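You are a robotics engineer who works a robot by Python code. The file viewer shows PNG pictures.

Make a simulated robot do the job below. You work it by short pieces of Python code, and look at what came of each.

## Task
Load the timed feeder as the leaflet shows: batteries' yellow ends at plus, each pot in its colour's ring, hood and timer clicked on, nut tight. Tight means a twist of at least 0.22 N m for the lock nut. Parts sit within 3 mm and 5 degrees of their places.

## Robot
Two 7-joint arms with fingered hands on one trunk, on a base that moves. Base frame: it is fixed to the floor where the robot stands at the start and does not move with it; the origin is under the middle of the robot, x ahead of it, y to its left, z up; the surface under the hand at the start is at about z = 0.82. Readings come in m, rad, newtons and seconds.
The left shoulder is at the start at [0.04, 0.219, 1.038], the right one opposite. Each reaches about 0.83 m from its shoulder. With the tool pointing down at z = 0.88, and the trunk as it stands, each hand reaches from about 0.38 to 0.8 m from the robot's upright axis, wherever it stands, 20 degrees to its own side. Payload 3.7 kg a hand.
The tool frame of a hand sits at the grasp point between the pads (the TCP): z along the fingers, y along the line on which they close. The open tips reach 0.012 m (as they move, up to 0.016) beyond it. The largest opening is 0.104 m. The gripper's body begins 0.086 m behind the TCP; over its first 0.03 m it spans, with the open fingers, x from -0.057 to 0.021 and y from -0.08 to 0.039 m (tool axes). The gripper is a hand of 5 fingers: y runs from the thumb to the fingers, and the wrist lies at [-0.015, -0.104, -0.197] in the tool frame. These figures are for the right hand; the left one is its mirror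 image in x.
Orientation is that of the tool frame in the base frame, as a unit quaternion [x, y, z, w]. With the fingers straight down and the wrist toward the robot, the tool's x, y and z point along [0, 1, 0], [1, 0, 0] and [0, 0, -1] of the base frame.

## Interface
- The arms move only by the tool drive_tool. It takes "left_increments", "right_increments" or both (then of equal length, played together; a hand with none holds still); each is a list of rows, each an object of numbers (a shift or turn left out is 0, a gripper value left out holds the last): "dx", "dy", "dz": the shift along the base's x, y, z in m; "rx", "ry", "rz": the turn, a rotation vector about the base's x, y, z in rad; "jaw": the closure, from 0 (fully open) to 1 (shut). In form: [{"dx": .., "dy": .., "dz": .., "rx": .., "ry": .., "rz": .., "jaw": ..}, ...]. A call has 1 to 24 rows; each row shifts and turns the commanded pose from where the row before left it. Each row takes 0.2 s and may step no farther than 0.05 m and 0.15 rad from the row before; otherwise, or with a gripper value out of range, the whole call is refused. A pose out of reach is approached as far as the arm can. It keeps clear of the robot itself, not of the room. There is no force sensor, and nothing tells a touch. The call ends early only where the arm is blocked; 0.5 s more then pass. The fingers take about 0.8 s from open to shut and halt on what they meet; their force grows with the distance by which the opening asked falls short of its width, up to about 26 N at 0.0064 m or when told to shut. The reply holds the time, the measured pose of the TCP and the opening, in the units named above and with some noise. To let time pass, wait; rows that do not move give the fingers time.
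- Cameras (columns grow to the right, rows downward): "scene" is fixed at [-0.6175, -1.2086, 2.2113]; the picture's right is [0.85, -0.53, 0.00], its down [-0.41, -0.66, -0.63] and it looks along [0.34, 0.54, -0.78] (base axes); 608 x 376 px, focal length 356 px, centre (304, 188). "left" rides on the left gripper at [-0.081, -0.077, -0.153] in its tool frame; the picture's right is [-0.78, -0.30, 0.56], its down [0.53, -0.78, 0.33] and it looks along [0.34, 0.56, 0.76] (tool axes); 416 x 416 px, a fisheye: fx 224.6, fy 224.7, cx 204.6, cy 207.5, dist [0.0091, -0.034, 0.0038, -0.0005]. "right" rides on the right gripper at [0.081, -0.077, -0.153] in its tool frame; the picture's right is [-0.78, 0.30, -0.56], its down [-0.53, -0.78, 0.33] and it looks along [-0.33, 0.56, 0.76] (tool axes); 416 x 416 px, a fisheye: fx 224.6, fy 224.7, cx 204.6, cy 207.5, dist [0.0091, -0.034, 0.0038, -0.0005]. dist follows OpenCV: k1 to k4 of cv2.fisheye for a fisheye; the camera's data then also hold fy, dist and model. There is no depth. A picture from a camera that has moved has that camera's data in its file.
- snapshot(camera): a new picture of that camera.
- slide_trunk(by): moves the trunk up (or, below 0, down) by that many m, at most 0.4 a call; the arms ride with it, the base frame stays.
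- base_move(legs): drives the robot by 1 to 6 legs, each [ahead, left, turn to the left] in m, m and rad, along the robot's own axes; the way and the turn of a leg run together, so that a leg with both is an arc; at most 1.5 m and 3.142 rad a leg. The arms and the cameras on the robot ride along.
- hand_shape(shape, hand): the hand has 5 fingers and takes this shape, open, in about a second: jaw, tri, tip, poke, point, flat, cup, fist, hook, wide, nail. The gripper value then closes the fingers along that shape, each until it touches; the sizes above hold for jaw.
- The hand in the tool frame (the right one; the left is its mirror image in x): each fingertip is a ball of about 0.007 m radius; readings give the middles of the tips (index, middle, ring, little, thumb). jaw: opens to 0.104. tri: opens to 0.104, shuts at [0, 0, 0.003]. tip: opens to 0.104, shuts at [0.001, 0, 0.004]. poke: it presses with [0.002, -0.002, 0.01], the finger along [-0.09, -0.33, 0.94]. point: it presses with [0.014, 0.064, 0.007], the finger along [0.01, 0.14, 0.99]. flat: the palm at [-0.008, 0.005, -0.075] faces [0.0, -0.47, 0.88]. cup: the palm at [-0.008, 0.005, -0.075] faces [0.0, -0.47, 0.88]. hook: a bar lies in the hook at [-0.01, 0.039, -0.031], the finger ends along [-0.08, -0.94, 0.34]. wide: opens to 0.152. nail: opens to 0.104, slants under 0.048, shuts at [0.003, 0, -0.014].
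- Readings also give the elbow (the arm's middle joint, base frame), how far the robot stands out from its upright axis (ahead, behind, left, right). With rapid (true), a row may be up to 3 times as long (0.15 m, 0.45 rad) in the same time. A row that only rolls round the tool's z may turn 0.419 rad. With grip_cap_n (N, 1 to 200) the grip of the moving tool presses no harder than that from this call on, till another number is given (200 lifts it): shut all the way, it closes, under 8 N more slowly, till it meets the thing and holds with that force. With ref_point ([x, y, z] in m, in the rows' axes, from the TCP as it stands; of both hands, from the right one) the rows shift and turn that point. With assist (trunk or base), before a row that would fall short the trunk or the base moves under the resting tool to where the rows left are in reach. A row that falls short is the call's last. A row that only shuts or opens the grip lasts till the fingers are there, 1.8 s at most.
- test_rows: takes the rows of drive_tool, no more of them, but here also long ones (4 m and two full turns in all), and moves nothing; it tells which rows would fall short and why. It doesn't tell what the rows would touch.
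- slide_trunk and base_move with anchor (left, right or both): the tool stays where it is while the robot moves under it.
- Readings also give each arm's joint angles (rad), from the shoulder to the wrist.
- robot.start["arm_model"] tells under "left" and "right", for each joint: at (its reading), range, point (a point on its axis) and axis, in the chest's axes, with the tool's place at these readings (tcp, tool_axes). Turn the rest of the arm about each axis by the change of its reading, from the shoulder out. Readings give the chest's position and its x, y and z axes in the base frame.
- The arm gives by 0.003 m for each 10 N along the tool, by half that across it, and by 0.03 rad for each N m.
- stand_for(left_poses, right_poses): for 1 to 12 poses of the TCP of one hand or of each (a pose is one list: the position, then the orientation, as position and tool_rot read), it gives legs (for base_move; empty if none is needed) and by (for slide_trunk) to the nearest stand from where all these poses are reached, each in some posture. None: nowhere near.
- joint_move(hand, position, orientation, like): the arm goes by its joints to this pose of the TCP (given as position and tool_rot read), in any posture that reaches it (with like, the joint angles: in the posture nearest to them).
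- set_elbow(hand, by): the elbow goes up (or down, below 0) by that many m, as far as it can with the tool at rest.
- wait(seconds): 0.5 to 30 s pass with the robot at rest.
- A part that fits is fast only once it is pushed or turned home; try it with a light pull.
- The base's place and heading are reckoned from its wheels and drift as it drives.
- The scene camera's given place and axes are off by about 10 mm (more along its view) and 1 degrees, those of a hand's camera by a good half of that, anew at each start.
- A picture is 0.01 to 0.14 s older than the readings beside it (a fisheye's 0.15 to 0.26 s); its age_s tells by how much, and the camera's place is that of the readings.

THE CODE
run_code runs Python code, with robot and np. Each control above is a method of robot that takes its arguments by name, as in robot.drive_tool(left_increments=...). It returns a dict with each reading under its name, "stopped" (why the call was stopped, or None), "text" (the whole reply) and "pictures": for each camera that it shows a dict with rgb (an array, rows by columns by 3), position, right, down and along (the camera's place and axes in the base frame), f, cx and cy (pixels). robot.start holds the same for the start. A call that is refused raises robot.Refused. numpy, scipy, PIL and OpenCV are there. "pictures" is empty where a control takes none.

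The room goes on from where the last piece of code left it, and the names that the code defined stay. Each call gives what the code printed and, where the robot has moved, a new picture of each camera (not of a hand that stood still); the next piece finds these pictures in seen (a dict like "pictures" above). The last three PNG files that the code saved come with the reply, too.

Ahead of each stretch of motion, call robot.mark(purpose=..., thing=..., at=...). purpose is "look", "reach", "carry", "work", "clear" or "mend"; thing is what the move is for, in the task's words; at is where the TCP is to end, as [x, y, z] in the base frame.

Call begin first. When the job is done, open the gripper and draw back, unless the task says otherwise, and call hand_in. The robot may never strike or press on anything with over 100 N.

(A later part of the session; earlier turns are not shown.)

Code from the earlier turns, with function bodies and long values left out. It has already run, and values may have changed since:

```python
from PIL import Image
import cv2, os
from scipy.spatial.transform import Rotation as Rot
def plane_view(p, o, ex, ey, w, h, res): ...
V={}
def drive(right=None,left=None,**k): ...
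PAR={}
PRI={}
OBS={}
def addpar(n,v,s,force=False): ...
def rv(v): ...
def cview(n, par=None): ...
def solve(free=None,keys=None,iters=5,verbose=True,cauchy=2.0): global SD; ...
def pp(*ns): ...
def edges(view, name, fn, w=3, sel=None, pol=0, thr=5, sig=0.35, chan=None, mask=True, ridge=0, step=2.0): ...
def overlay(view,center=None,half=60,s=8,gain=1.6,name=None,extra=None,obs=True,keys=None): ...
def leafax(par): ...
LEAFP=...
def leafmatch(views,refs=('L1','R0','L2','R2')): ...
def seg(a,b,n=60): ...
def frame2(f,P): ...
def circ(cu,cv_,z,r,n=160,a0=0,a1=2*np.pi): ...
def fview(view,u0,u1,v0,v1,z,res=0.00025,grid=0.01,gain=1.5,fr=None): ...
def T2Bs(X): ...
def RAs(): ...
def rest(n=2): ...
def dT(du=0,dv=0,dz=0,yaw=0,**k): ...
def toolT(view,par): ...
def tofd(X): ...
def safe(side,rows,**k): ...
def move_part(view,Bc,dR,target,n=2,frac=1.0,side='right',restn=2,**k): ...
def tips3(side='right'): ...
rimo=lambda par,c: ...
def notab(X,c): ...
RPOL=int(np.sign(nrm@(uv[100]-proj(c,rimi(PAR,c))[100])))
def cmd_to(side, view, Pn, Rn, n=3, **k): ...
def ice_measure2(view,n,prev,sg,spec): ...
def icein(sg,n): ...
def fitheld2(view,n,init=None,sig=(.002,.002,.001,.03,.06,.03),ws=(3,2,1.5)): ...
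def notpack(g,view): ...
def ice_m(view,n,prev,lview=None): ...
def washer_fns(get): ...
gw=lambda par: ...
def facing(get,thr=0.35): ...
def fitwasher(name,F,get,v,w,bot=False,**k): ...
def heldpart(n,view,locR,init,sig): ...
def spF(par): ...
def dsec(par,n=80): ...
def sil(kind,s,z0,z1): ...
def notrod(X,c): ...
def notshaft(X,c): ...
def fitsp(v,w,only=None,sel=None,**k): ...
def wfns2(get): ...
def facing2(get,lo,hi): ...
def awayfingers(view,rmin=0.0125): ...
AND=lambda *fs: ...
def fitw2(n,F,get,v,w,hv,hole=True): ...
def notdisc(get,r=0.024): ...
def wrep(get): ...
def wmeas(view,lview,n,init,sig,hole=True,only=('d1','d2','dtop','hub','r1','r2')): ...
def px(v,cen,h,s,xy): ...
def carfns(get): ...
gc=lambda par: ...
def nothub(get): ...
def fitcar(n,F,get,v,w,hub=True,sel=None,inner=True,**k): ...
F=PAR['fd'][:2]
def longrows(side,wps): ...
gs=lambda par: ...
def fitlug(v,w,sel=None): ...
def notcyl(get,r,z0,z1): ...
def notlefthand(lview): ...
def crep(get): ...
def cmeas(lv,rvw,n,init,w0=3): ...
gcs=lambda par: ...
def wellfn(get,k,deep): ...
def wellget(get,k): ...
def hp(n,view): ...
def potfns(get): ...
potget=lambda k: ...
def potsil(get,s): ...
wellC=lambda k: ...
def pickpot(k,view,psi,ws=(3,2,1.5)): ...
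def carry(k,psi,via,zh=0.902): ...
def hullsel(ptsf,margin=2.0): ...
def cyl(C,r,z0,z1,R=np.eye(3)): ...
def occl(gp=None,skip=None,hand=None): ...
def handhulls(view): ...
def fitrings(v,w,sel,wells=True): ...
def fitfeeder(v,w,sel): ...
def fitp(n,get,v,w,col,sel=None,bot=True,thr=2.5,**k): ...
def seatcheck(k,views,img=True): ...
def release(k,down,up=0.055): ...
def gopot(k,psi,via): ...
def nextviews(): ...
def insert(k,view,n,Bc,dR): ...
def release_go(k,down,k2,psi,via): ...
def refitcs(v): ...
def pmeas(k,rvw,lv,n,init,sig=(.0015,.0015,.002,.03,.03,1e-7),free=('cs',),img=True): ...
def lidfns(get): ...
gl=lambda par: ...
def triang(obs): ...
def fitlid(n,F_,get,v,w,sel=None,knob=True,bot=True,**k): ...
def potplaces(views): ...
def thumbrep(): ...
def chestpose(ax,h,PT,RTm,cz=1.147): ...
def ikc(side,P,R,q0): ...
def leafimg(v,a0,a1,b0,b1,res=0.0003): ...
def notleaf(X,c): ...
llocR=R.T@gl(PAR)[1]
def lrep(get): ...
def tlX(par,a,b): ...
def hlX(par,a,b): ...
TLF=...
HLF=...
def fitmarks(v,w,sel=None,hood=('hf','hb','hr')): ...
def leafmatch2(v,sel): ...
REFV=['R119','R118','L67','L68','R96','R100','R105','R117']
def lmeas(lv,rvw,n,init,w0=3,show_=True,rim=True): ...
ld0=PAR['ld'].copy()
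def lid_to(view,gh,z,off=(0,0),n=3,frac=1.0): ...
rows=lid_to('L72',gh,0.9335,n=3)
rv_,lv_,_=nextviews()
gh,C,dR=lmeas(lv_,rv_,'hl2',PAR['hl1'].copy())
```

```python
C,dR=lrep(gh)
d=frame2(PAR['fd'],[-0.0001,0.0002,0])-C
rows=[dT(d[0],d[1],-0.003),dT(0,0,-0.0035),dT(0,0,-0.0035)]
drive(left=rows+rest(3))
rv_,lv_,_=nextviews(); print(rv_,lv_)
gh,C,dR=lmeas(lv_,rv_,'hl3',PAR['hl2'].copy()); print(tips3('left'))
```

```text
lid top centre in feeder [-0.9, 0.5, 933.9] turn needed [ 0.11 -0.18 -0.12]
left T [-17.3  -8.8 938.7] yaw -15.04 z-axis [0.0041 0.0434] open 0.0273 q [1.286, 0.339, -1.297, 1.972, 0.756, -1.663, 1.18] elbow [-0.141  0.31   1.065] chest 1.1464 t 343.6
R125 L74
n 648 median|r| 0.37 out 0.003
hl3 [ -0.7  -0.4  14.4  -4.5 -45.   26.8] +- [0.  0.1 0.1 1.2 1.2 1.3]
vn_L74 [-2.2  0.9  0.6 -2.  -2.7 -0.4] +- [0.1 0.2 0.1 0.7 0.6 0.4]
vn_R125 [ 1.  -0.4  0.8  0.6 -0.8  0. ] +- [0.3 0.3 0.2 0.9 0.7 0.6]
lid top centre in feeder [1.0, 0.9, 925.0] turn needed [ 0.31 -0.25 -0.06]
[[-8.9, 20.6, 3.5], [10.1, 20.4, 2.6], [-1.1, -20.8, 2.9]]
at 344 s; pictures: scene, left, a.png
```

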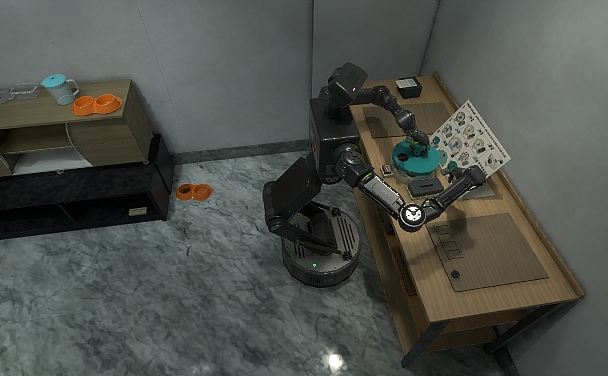

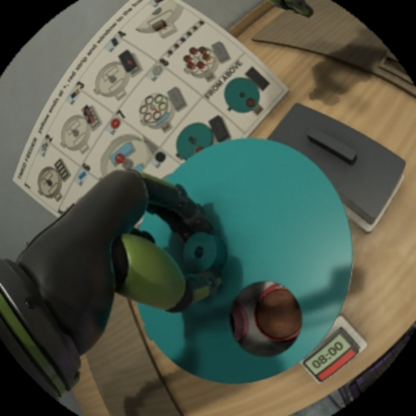

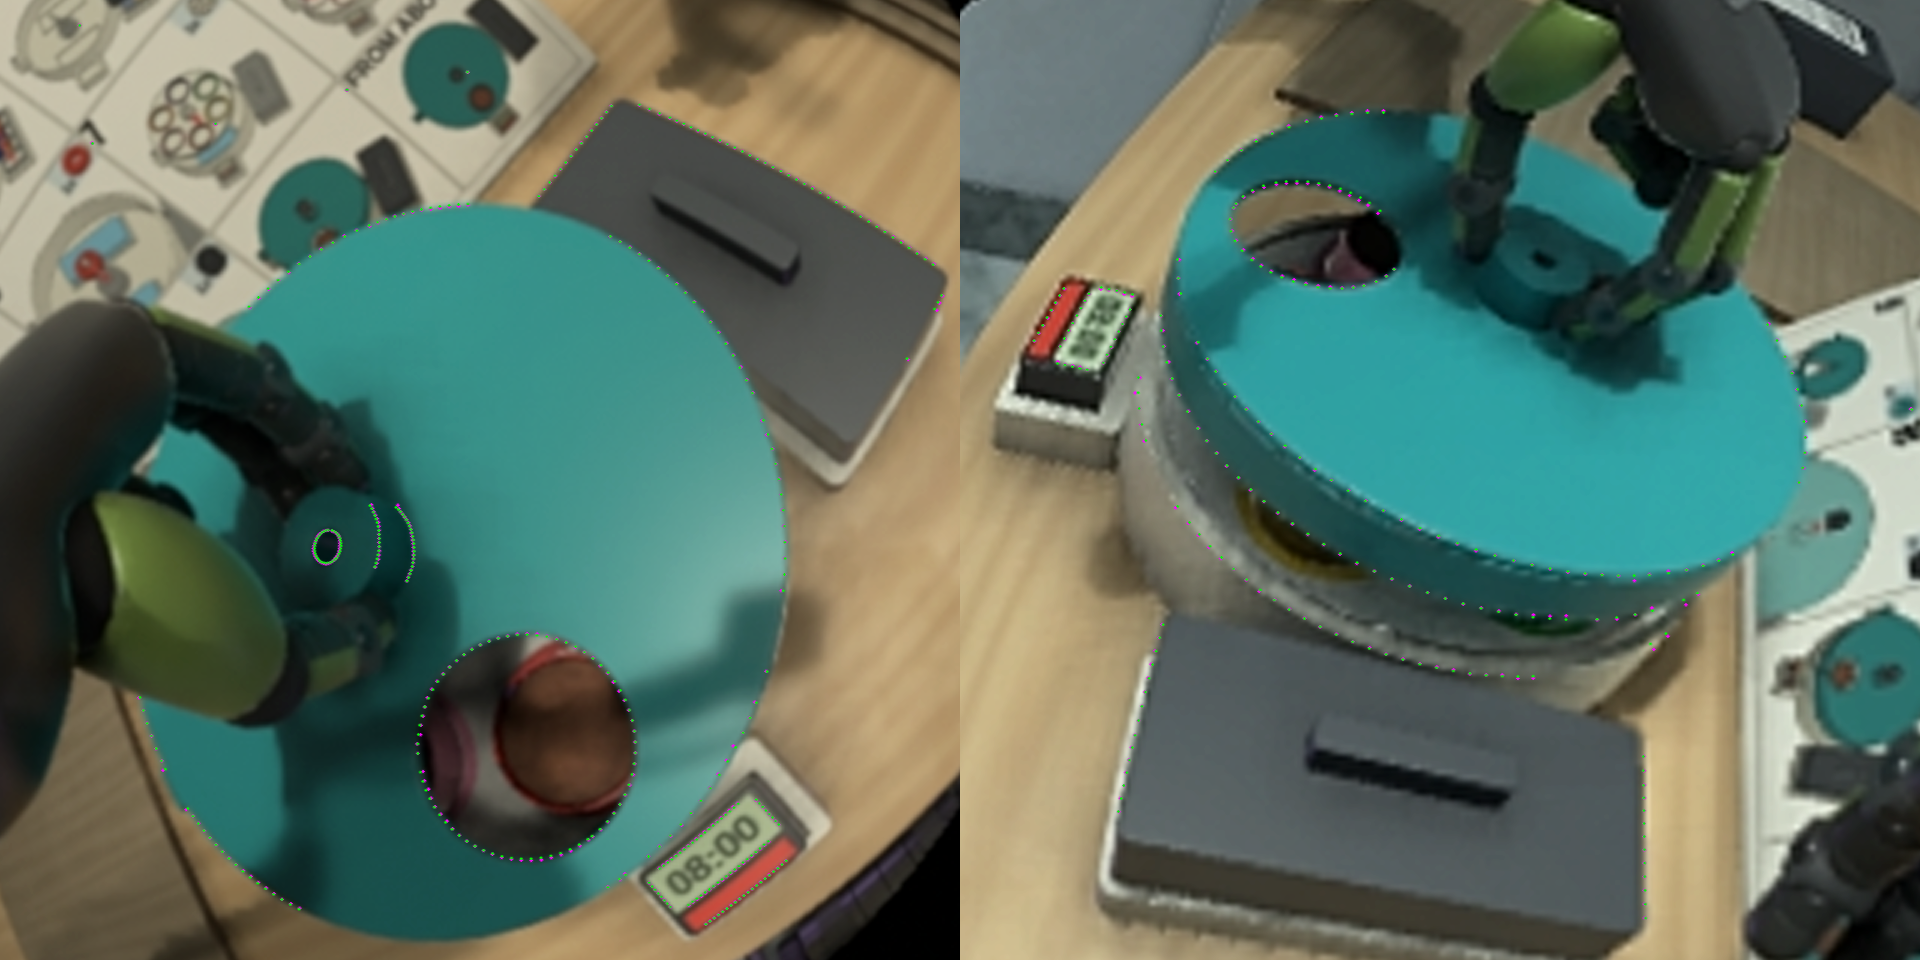

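```python
C,dR=lrep(gh)
d=frame2(PAR['fd'],[0.0002,0.0003,0])-C; w=RAs()@dR
rows=[dict(dT(d[0],d[1],-0.002),rx=float(w[0]),ry=float(w[1])),dT(0,0,-0.004),dT(0,0,-0.004),dT(0,0,-0.004)]
drive(left=rows+rest(3))
rv_,lv_,_=nextviews(); print(rv_,lv_)
gh,C,dR=lmeas(lv_,rv_,'hl4',PAR['hl3'].copy()); print(tips3('left'))
```

```text
lid top centre in feeder [1.0, 0.9, 925.0] turn needed [ 0.31 -0.25 -0.06]
left T [-19.2  -9.1 924.1] yaw -15.01 z-axis [0.0107 0.0441] open 0.0279 q [1.258, 0.342, -1.321, 1.977, 0.716, -1.644, 1.19] elbow [-0.138  0.313  1.059] chest 1.1465 t 345.1
R126 L75
n 653 median|r| 0.39 out 0.002
hl4 [ -0.1  -0.5  14.4  -1.9 -43.1  20.5] +- [0.  0.1 0.1 1.2 1.3 1.3]
vn_L75 [-2.6  0.2  0.5 -1.3 -2.5 -1. ] +- [0.1 0.2 0.1 0.6 0.6 0.4]
vn_R126 [ 1.1 -0.6  0.9  0.6 -0.9  0.2] +- [0.3 0.3 0.2 0.9 0.7 0.6]
lid top centre in feeder [-0.1, 1.0, 911.0] turn needed [ 0.18  0.05 -0.44]
[[-8.1, 21.3, 3.2], [10.1, 20.4, 2.6], [0.8, -21.6, 3.4]]
at 345 s; pictures: scene, left, a.png
```

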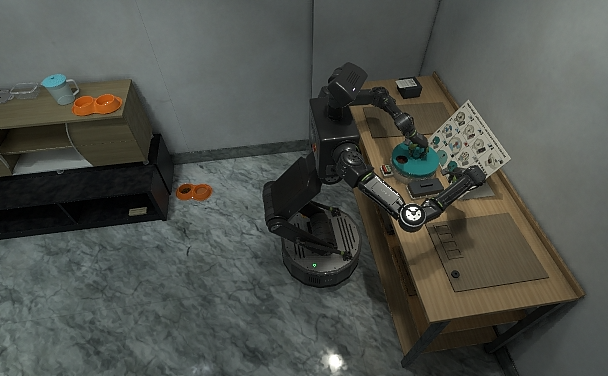

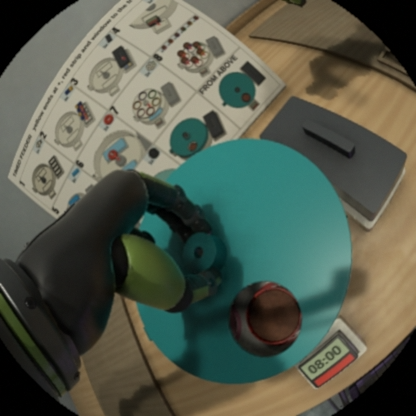

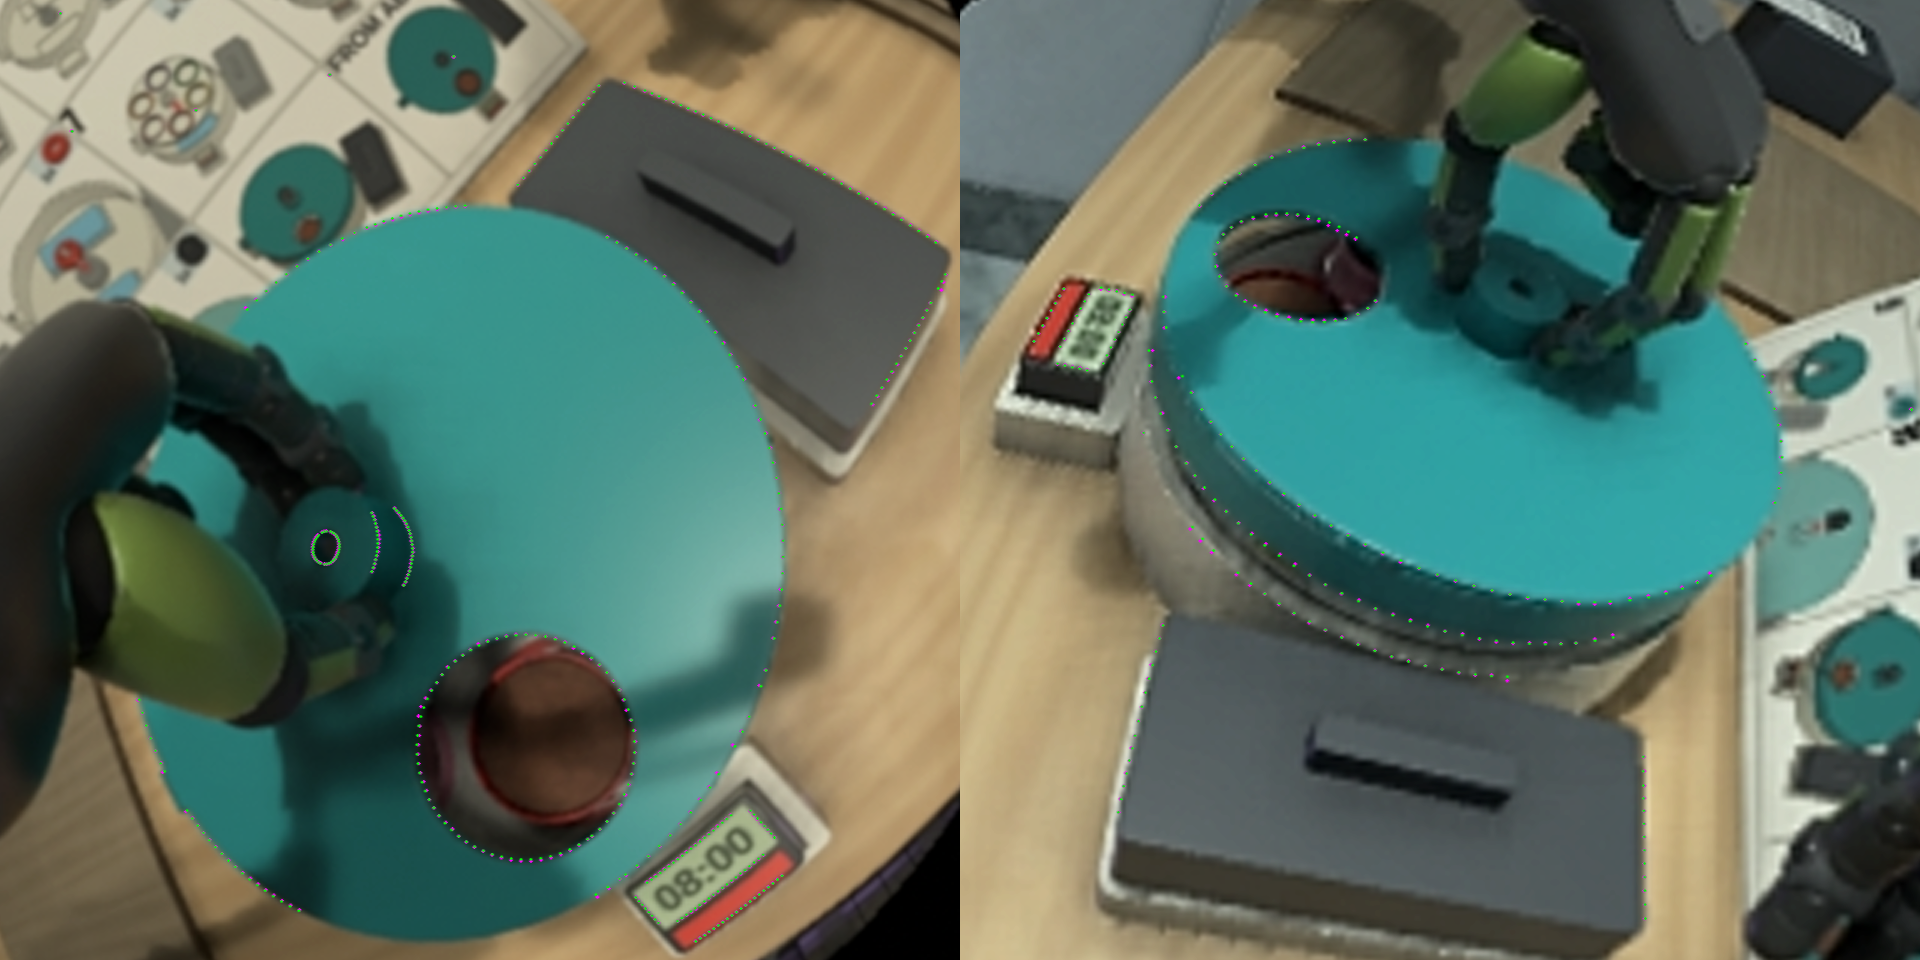

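```python
C,dR=lrep(gh)
rows=[dT(0,0.0002,-0.002,yaw=np.degrees(dR[2])),dT(0,0,-0.003),dT(0,0,-0.003),dT(0,0,-0.003)]
drive(left=rows+rest(3))
rv_,lv_,_=nextviews(); print(rv_,lv_)
gh,C,dR=lmeas(lv_,rv_,'hl5',PAR['hl4'].copy(),rim=False); print(tips3('left'))
```

```text
lid top centre in feeder [-0.1, 1.0, 911.0] turn needed [ 0.18  0.05 -0.44]
left T [-19.4  -9.9 914.1] yaw -15.45 z-axis [0.0092 0.0453] open 0.0287 q [1.241, 0.346, -1.333, 1.974, 0.695, -1.623, 1.185] elbow [-0.144  0.314  1.054] chest 1.1465 t 346.6
R127 L76
n 612 median|r| 0.34 out 0.0
hl5 [ 0.4 -0.4 14.  12.2 17.1 13.9] +- [0.1 0.1 0.1 1.2 1.3 1.3]
vn_L76 [-2.4  0.6  0.3 -0.1 -3.3 -0.9] +- [0.1 0.2 0.1 0.6 0.6 0.4]
vn_R127 [ 1.2 -0.2  0.8  0.8 -0.9 -0.1] +- [0.3 0.3 0.2 0.9 0.7 0.6]
lid top centre in feeder [-0.3, 0.7, 901.4] turn needed [-3.42  0.2  -0.37]
[[-7.9, 21.2, 4.6], [10.1, 20.4, 2.6], [0.5, -20.0, 2.8]]
at 347 s; pictures: scene, left, a.png
```

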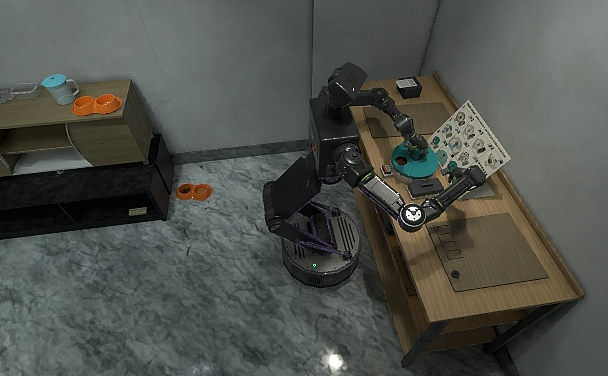

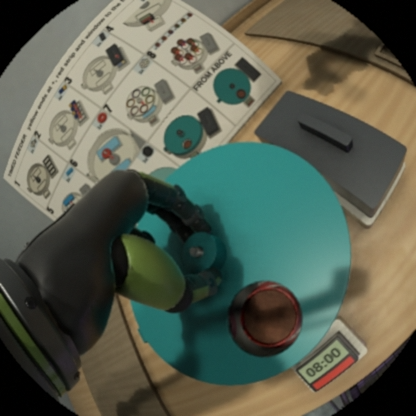

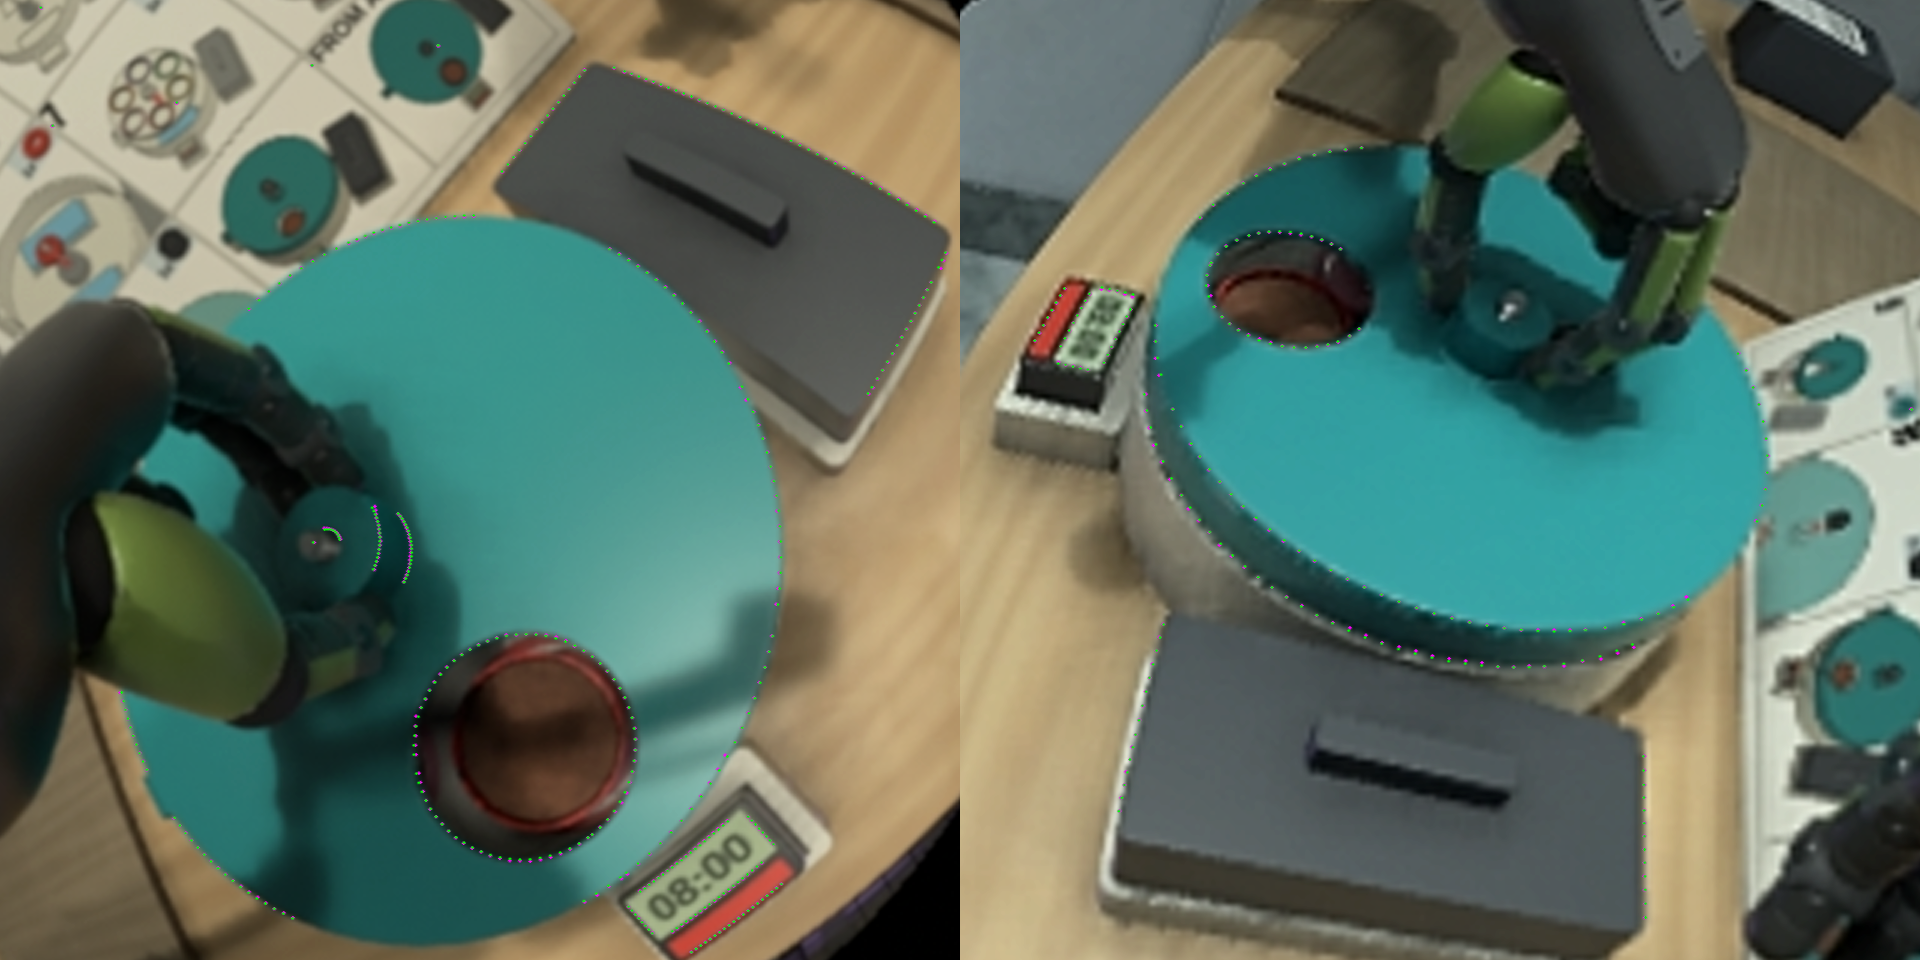

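```python
ims=[]
for v in ('R96','R100','R105','R117','L67','L68'):
    ims.append(np.vstack([fview(v,-0.02,0.02,0.108,0.148,z,res=0.000125,grid=0.005,gain=1.2) for z in (0.871,0.885)]))
Image.fromarray(np.hstack(ims)).save('a.png')
C,R=gh(PAR)
def lidview(view,get,x0,x1,y0,y1,z,res=0.0001,gain=2.0,grid=0.005):
    C,R=get(PAR); c=cview(view)
    im=plane_view(c,C+R@np.array([x0,y0,z]),R[:,1],R[:,0],y1-y0,x1-x0,res); im=np.clip(im.astype(float)*gain,0,255).astype(np.uint8).copy()
    for x in np.arange(np.ceil(x0/grid)*grid,x1,grid):
        r=int(round((x-x0)/res)); cv2.putText(im,'%d'%round(x*1000),(2,r+4),cv2.FONT_HERSHEY_SIMPLEX,0.4,(255,255,0),1)
        for y in np.arange(np.ceil(y0/grid)*grid,y1,grid): cv2.drawMarker(im,(int(round((y-y0)/res)),r),(0,255,255),cv2.MARKER_CROSS,4,1); cv2.putText(im,'%d'%round(y*1000),(int(round((y-y0)/res))-14,12),cv2.FONT_HERSHEY_SIMPLEX,0.35,(255,255,0),1)
    return im
gh0=lambda par:(lambda P,R:(P+R@par['hl0'][:3],R@rv(par['hl0'][3:])@llocR))(*toolT('L71',par))
Image.fromarray(np.hstack([lidview('L76',gh,-0.025,0.025,-0.15,-0.11,-0.015),lidview('L69',gl,-0.025,0.025,-0.15,-0.11,-0.015),lidview('L70',gl,-0.025,0.025,-0.15,-0.11,-0.015),lidview('L68',gl,-0.025,0.025,-0.15,-0.11,-0.015)])).save('b.png')
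# leaflet top view, best picture
o,e1,e2=leafax(PAR)
Image.fromarray(np.hstack([np.clip(leafimg(v,0.10,0.20,0.205,0.295,0.00015)*1.3,0,255).astype(np.uint8)[:599,:666] for v in ('L36','L35','R9')])).save('c.png')
```

```text
at 347 s; pictures: a.png, b.png, c.png
```

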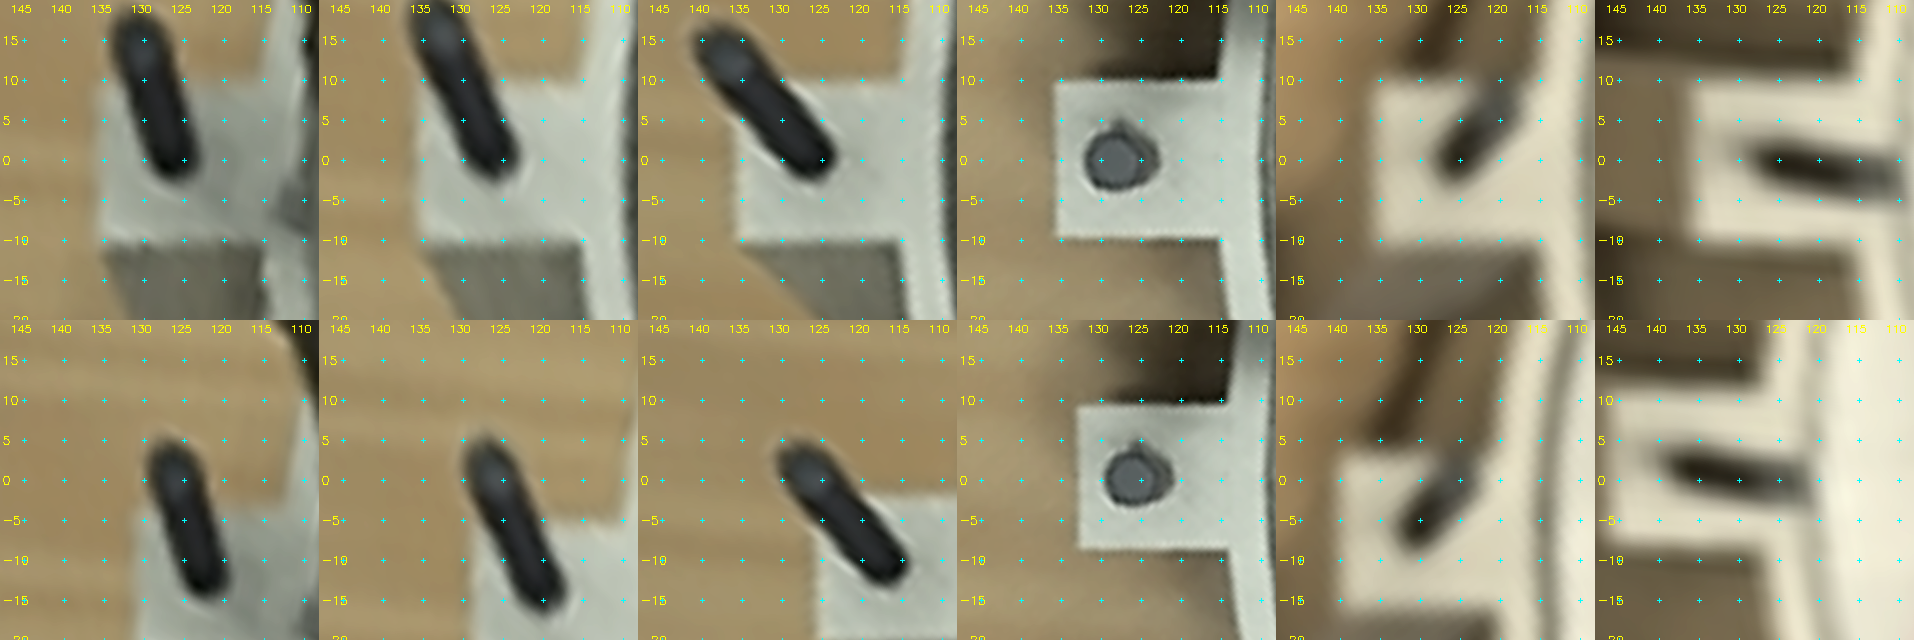

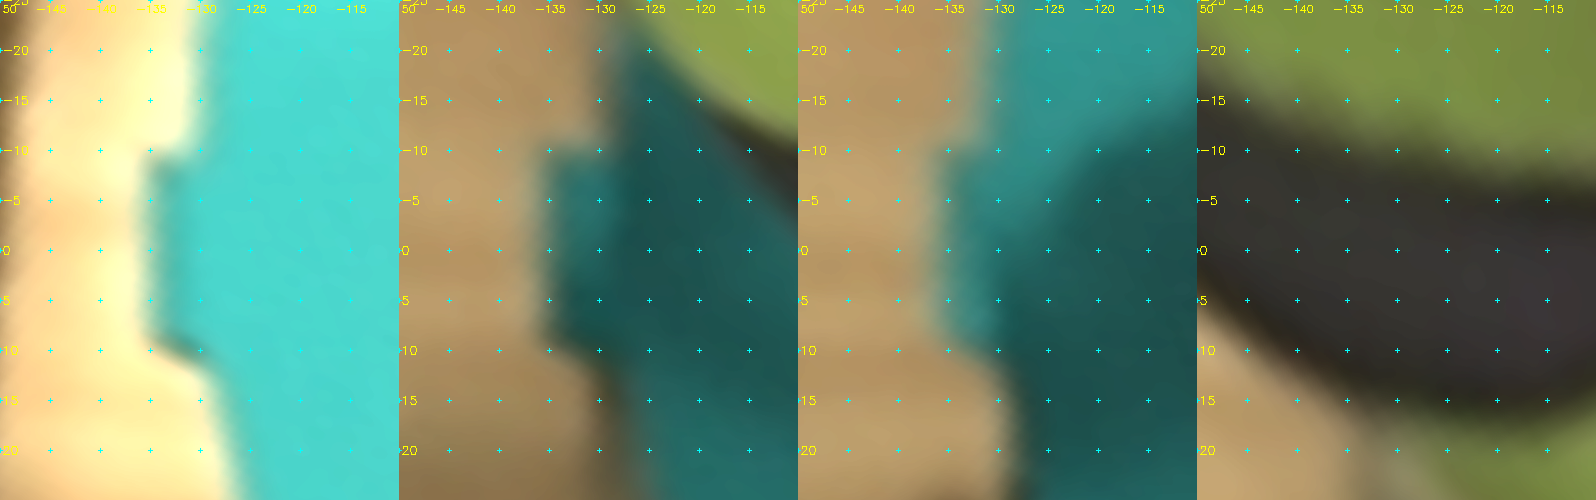

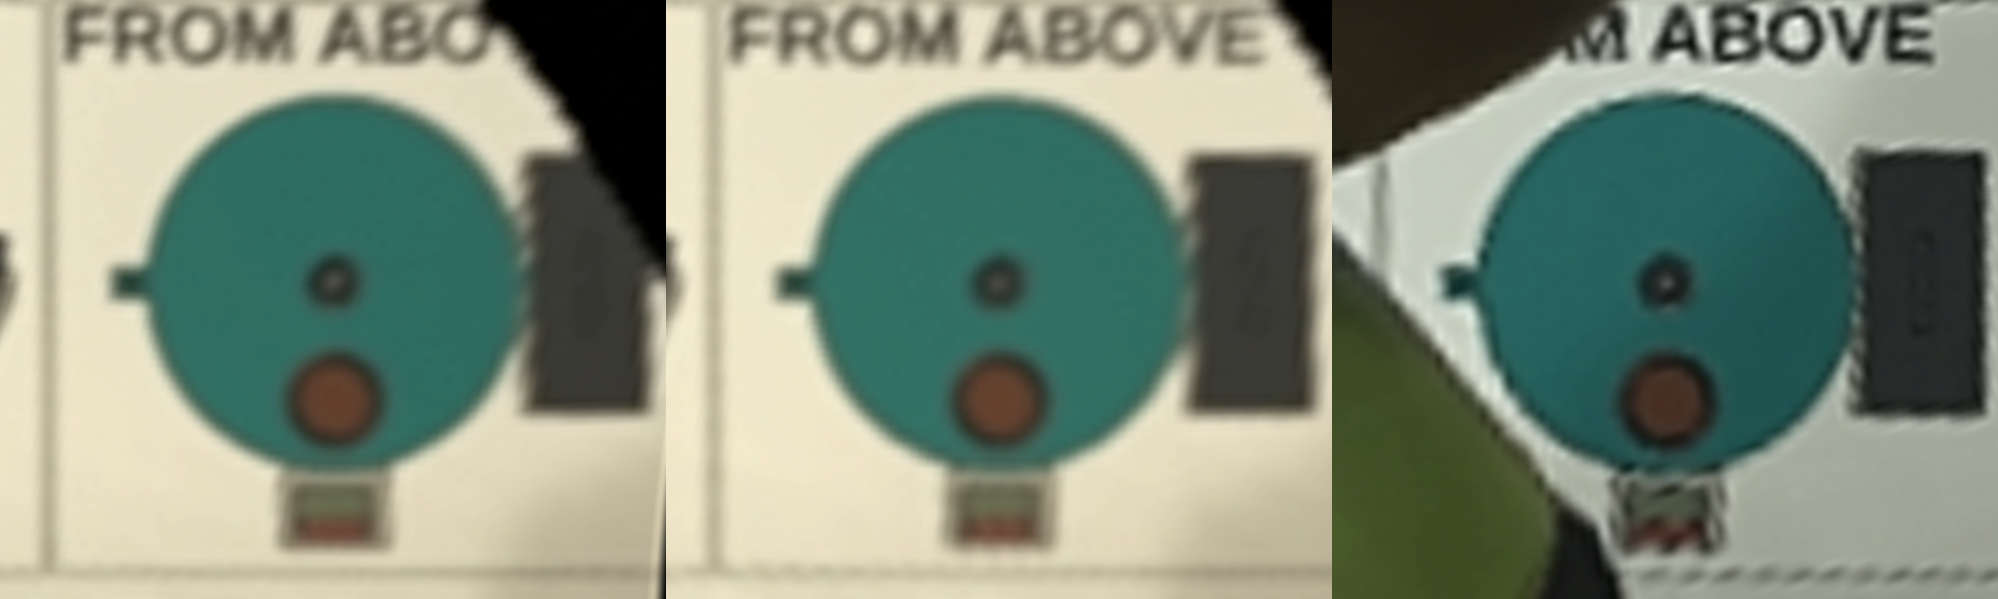

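```python
fd0=PAR['fd'].copy(); pri0=PRI['fd']
addpar('fd',fd0,[.002,.002,.01],force=True)
solve(free=lambda m:m in('hl5','vn_L76','vn_R127','fd')); pp('fd','hl5','vn_L76','vn_R127'); lrep(gh)
rod=[frame2(PAR['fd'],circ(0,0,0.9253,0.004,24))]; C,R=gh(PAR); hole=[C+circ(0,0,PAR['ld'][5],0.0046,30)@R.T]
im1=overlay('L76',C+[0,0,0.018],18,24,2.2,extra=rod+hole,obs=False); im2=overlay('R127',C+[0,0,0.018],18,24,2.0,extra=rod+hole,obs=False)
Image.fromarray(np.hstack([im1,im2])).save('a.png')
fd1=PAR['fd'].copy(); PAR['fd'][:]=fd0; PRI['fd']=pri0
solve(free=lambda m:m in('hl5','vn_L76','vn_R127'))
# right camera stood still: compare hood/timer against the leaflet between R119 and R127
def shift(a,b,box):
    x0,y0,x1,y1=box; A=V[a]['rgb'].mean(2).astype(np.float32)[y0:y1,x0:x1]; B=V[b]['rgb'].mean(2).astype(np.float32)[y0:y1,x0:x1]
    M=np.eye(2,3,dtype=np.float32); cc,M=cv2.findTransformECC(A,B,M,cv2.MOTION_TRANSLATION,(3,80,1e-6),None,3); return M[:,2].round(2),round(cc,3)
for b in ('R124','R125','R126','R127'): print(b,'timer',shift('R123',b,(48,76,80,116)),'hood',shift('R123',b,(70,165,190,222)),'leaflet',shift('R123',b,(240,90,340,150)),'cradle',shift('R123',b,(70,305,170,400)))
```

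```text
n 612 median|r| 0.35 out 0.0
fd [-18.1  -7.4  45.2] +- [0.2 0.3 0.9]
hl5 [ 0.4 -0.4 14.  12.2 17.2 14. ] +- [0.1 0.1 0.1 1.2 1.3 1.3]
vn_L76 [-2.2  0.7  0.1  0.3 -3.1 -1.5] +- [0.2 0.3 0.2 0.8 0.6 0.7]
vn_R127 [ 0.9 -0.1  0.5  0.7 -0.6 -0.1] +- [0.4 0.4 0.3 0.9 0.7 0.8]
lid top centre in feeder [-0.4, 0.8, 901.4] turn needed [-3.39  0.22 -0.4 ]
n 612 median|r| 0.34 out 0.0
R124 timer (array([ 0.01, -0.  ], dtype=float32), 1.0) hood (array([-0.08, -0.02], dtype=float32), 0.995) leaflet (array([-0.01, -0.02], dtype=float32), 1.0) cradle (array([ 0.01, -0.03], dtype=float32), 1.0)
R125 timer (array([-0.01, -0.05], dtype=float32), 0.997) hood (array([-0.09, -0.08], dtype=float32), 0.993) leaflet (array([-0.01, -0.05], dtype=float32), 0.999) cradle (array([-0.02, -0.04], dtype=float32), 0.999)
R126 timer (array([-0.01,  0.01], dtype=float32), 0.999) hood (array([-0.08, -0.  ], dtype=float32), 0.991) leaflet (array([-0.01,  0.03], dtype=float32), 1.0) cradle (array([-0.02, -0.02], dtype=float32), 1.0)
R127 timer (array([ 0.12, -0.02], dtype=float32), 0.992) hood (array([ 0.04, -0.01], dtype=float32), 0.989) leaflet (array([-0.02,  0.02], dtype=float32), 0.999) cradle (array([ 0.06, -0.08], dtype=float32), 0.999)
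at 347 s; pictures: a.png
```

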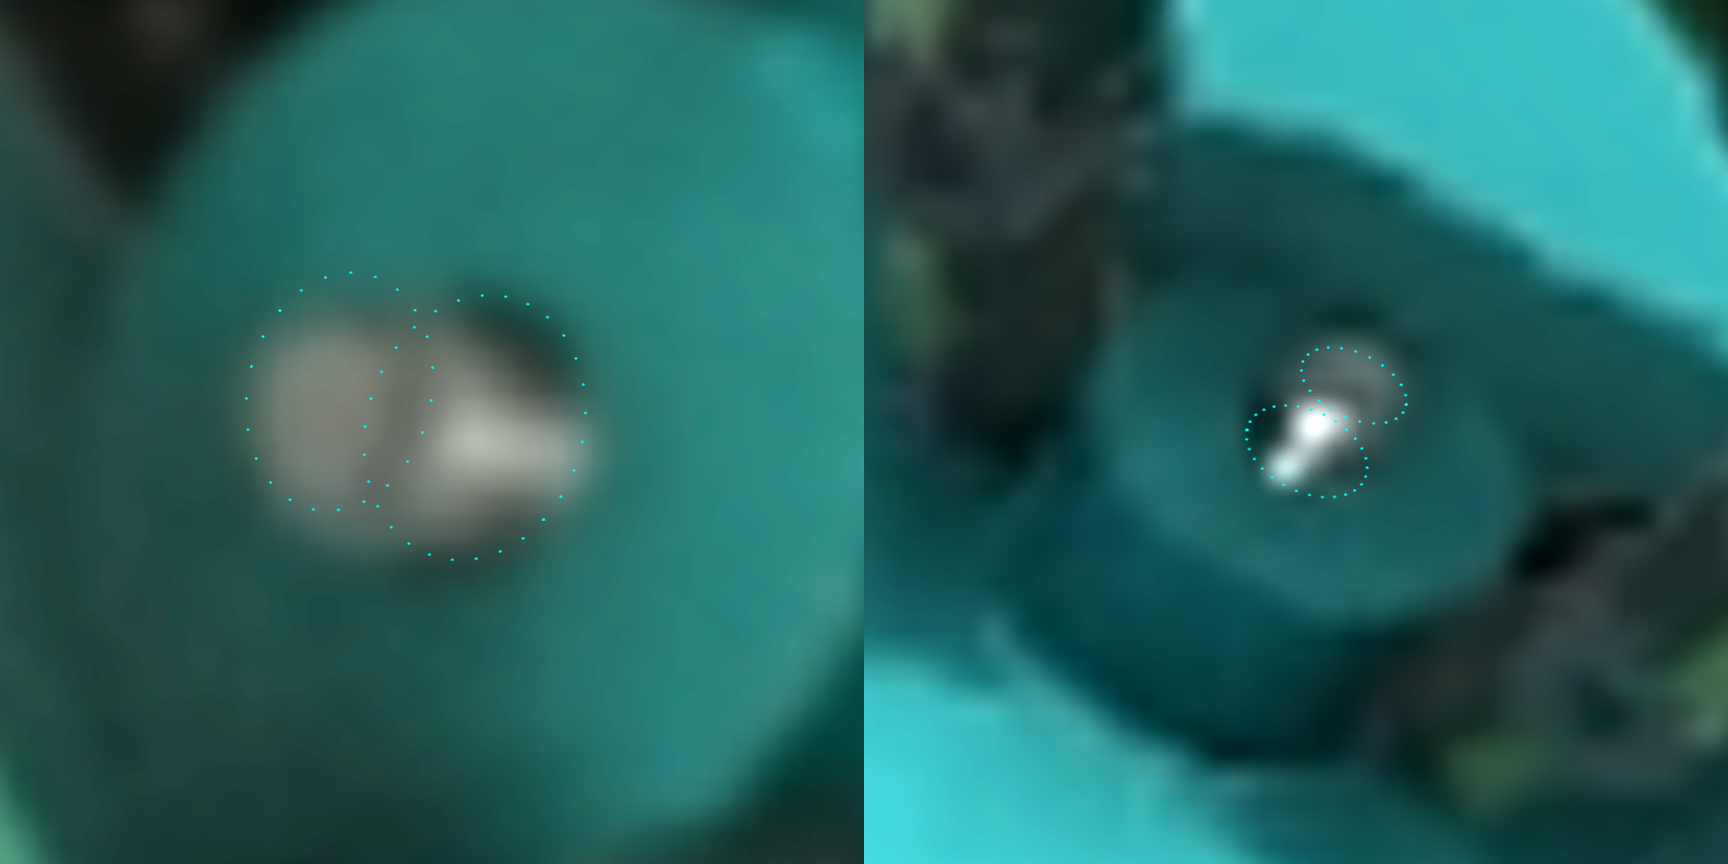

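```python
robot.mark(purpose='mend',thing='lid',at=[float(x) for x in T2Bs([F[0],F[1],0.927])])
C,dR=lrep(gh); dR2=dR+np.radians([-0.7,0,0])
tgt=frame2(PAR['fd'],[-0.0005,0.0010,0.9130])
rows=move_part('L76',C,dR2,tgt,n=4); print(rows[0])
drive(left=rows+rest(3))
rv_,lv_,_=nextviews(); print(rv_,lv_)
gh,C,dR=lmeas(lv_,rv_,'hl6',PAR['hl5'].copy(),rim=True); print(tips3('left'))
```

```text
lid top centre in feeder [-0.3, 0.7, 901.4] turn needed [-3.42  0.2  -0.37]
{'dx': 8.710419090958533e-05, 'dy': 0.0003186432864669054, 'dz': 0.0029084820985432465, 'rx': -0.016311679887928525, 'ry': 0.007631087353629632, 'rz': -0.0016177630321681034}
left T [-20.   -6.6 925.8] yaw -15.83 z-axis [ 0.0091 -0.0207] open 0.0294 q [1.229, 0.389, -1.29, 2.016, 0.716, -1.587, 1.189] elbow [-0.15   0.323  1.052] chest 1.1477 t 348.1
R128 L77
n 643 median|r| 0.46 out 0.003
hl6 [ -0.3   0.1  14.2  28.5 -30.1  15.5] +- [0.1 0.1 0.1 1.2 1.3 1.3]
vn_L77 [-1.4 -0.   0.7 -0.6 -2.1 -0.9] +- [0.1 0.2 0.1 0.6 0.6 0.4]
vn_R128 [ 1.1 -0.4  0.9  0.7 -1.   0.4] +- [0.3 0.3 0.2 0.9 0.7 0.6]
lid top centre in feeder [-0.7, 1.1, 912.0] turn needed [ 2.72 -1.53  0.14]
[[-7.7, 21.8, 4.1], [9.0, 22.2, 4.3], [-0.2, -20.1, 2.3]]
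at 348 s; pictures: scene, left, a.png
```

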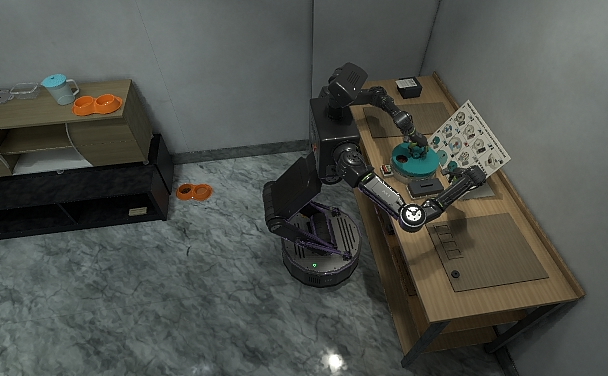

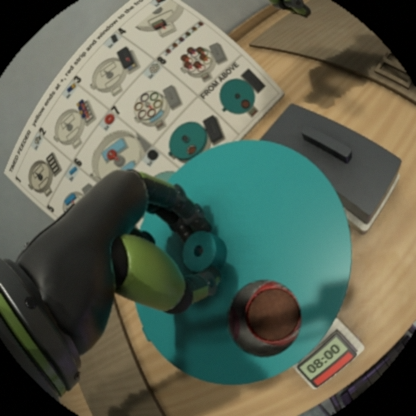

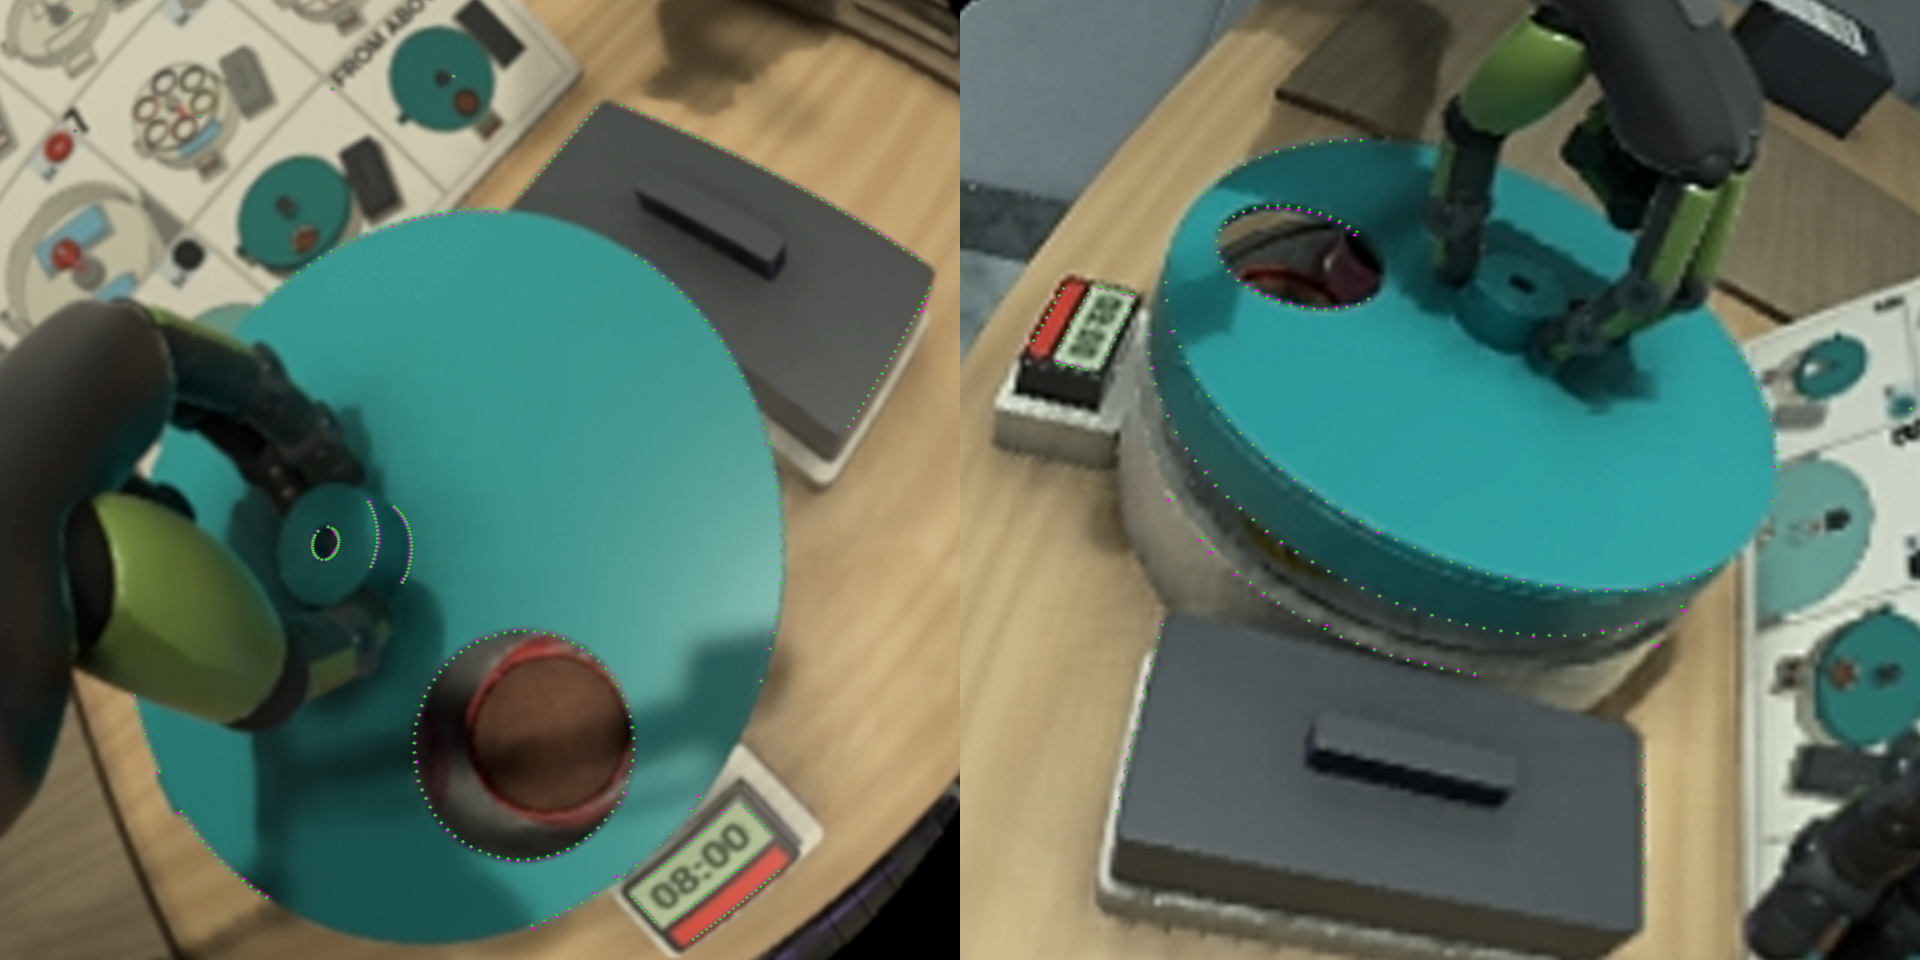

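```python
robot.mark(purpose='carry',thing='lid',at=[float(x) for x in T2Bs([F[0],F[1],0.908])])
C,dR=lrep(gh); dR2=dR*np.array([0.85,0.85,0])
tgt=frame2(PAR['fd'],[-0.0005,0.0010,0.9040])
rows=[dT(0,0,-0.002)]+move_part('L77',C,dR2,tgt,n=4); print(rows[1])
drive(left=rows+rest(3))
rv_,lv_,_=nextviews(); print(rv_,lv_)
gh,C,dR=lmeas(lv_,rv_,'hl7',PAR['hl6'].copy(),rim=False,w0=4); print(tips3('left'))
C,R=gh(PAR); print('tab bottom',(tofd(C+R@np.array([0,-0.126,-0.023]))*1000).round(1))
```

```text
lid top centre in feeder [-0.7, 1.1, 912.0] turn needed [ 2.72 -1.53  0.14]
{'dx': -8.381974812618884e-05, 'dy': -0.00015219998482568335, 'dz': -0.0020047239148829605, 'rx': 0.007190593678362944, 'ry': -0.009067155191219664, 'rz': 0.0}
left T [-19.9  -7.2 914.5] yaw -15.70 z-axis [0.0299 0.0134] open 0.0294 q [1.225, 0.372, -1.339, 2.007, 0.665, -1.593, 1.206] elbow [-0.149  0.318  1.052] chest 1.1478 t 349.8
R129 L78
n 608 median|r| 0.38 out 0.0
hl7 [ -0.1  -0.3  14.2  28.4 -35.5  20.4] +- [0.1 0.1 0.1 1.2 1.3 1.3]
vn_L78 [-1.2 -0.5  0.1 -1.4 -3.7 -2. ] +- [0.1 0.2 0.1 0.6 0.5 0.4]
vn_R129 [ 0.9 -0.6  0.9  0.4 -0.7 -0. ] +- [0.3 0.3 0.2 0.9 0.7 0.6]
lid top centre in feeder [-0.7, 1.1, 901.5] turn needed [ 1.03 -0.37  0.15]
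[[-8.1, 21.1, 4.2], [8.9, 20.7, 3.9], [-0.2, -20.1, 2.3]]
tab bottom [-5.000e-01  1.267e+02  8.762e+02]
at 350 s; pictures: scene, left, a.png
```

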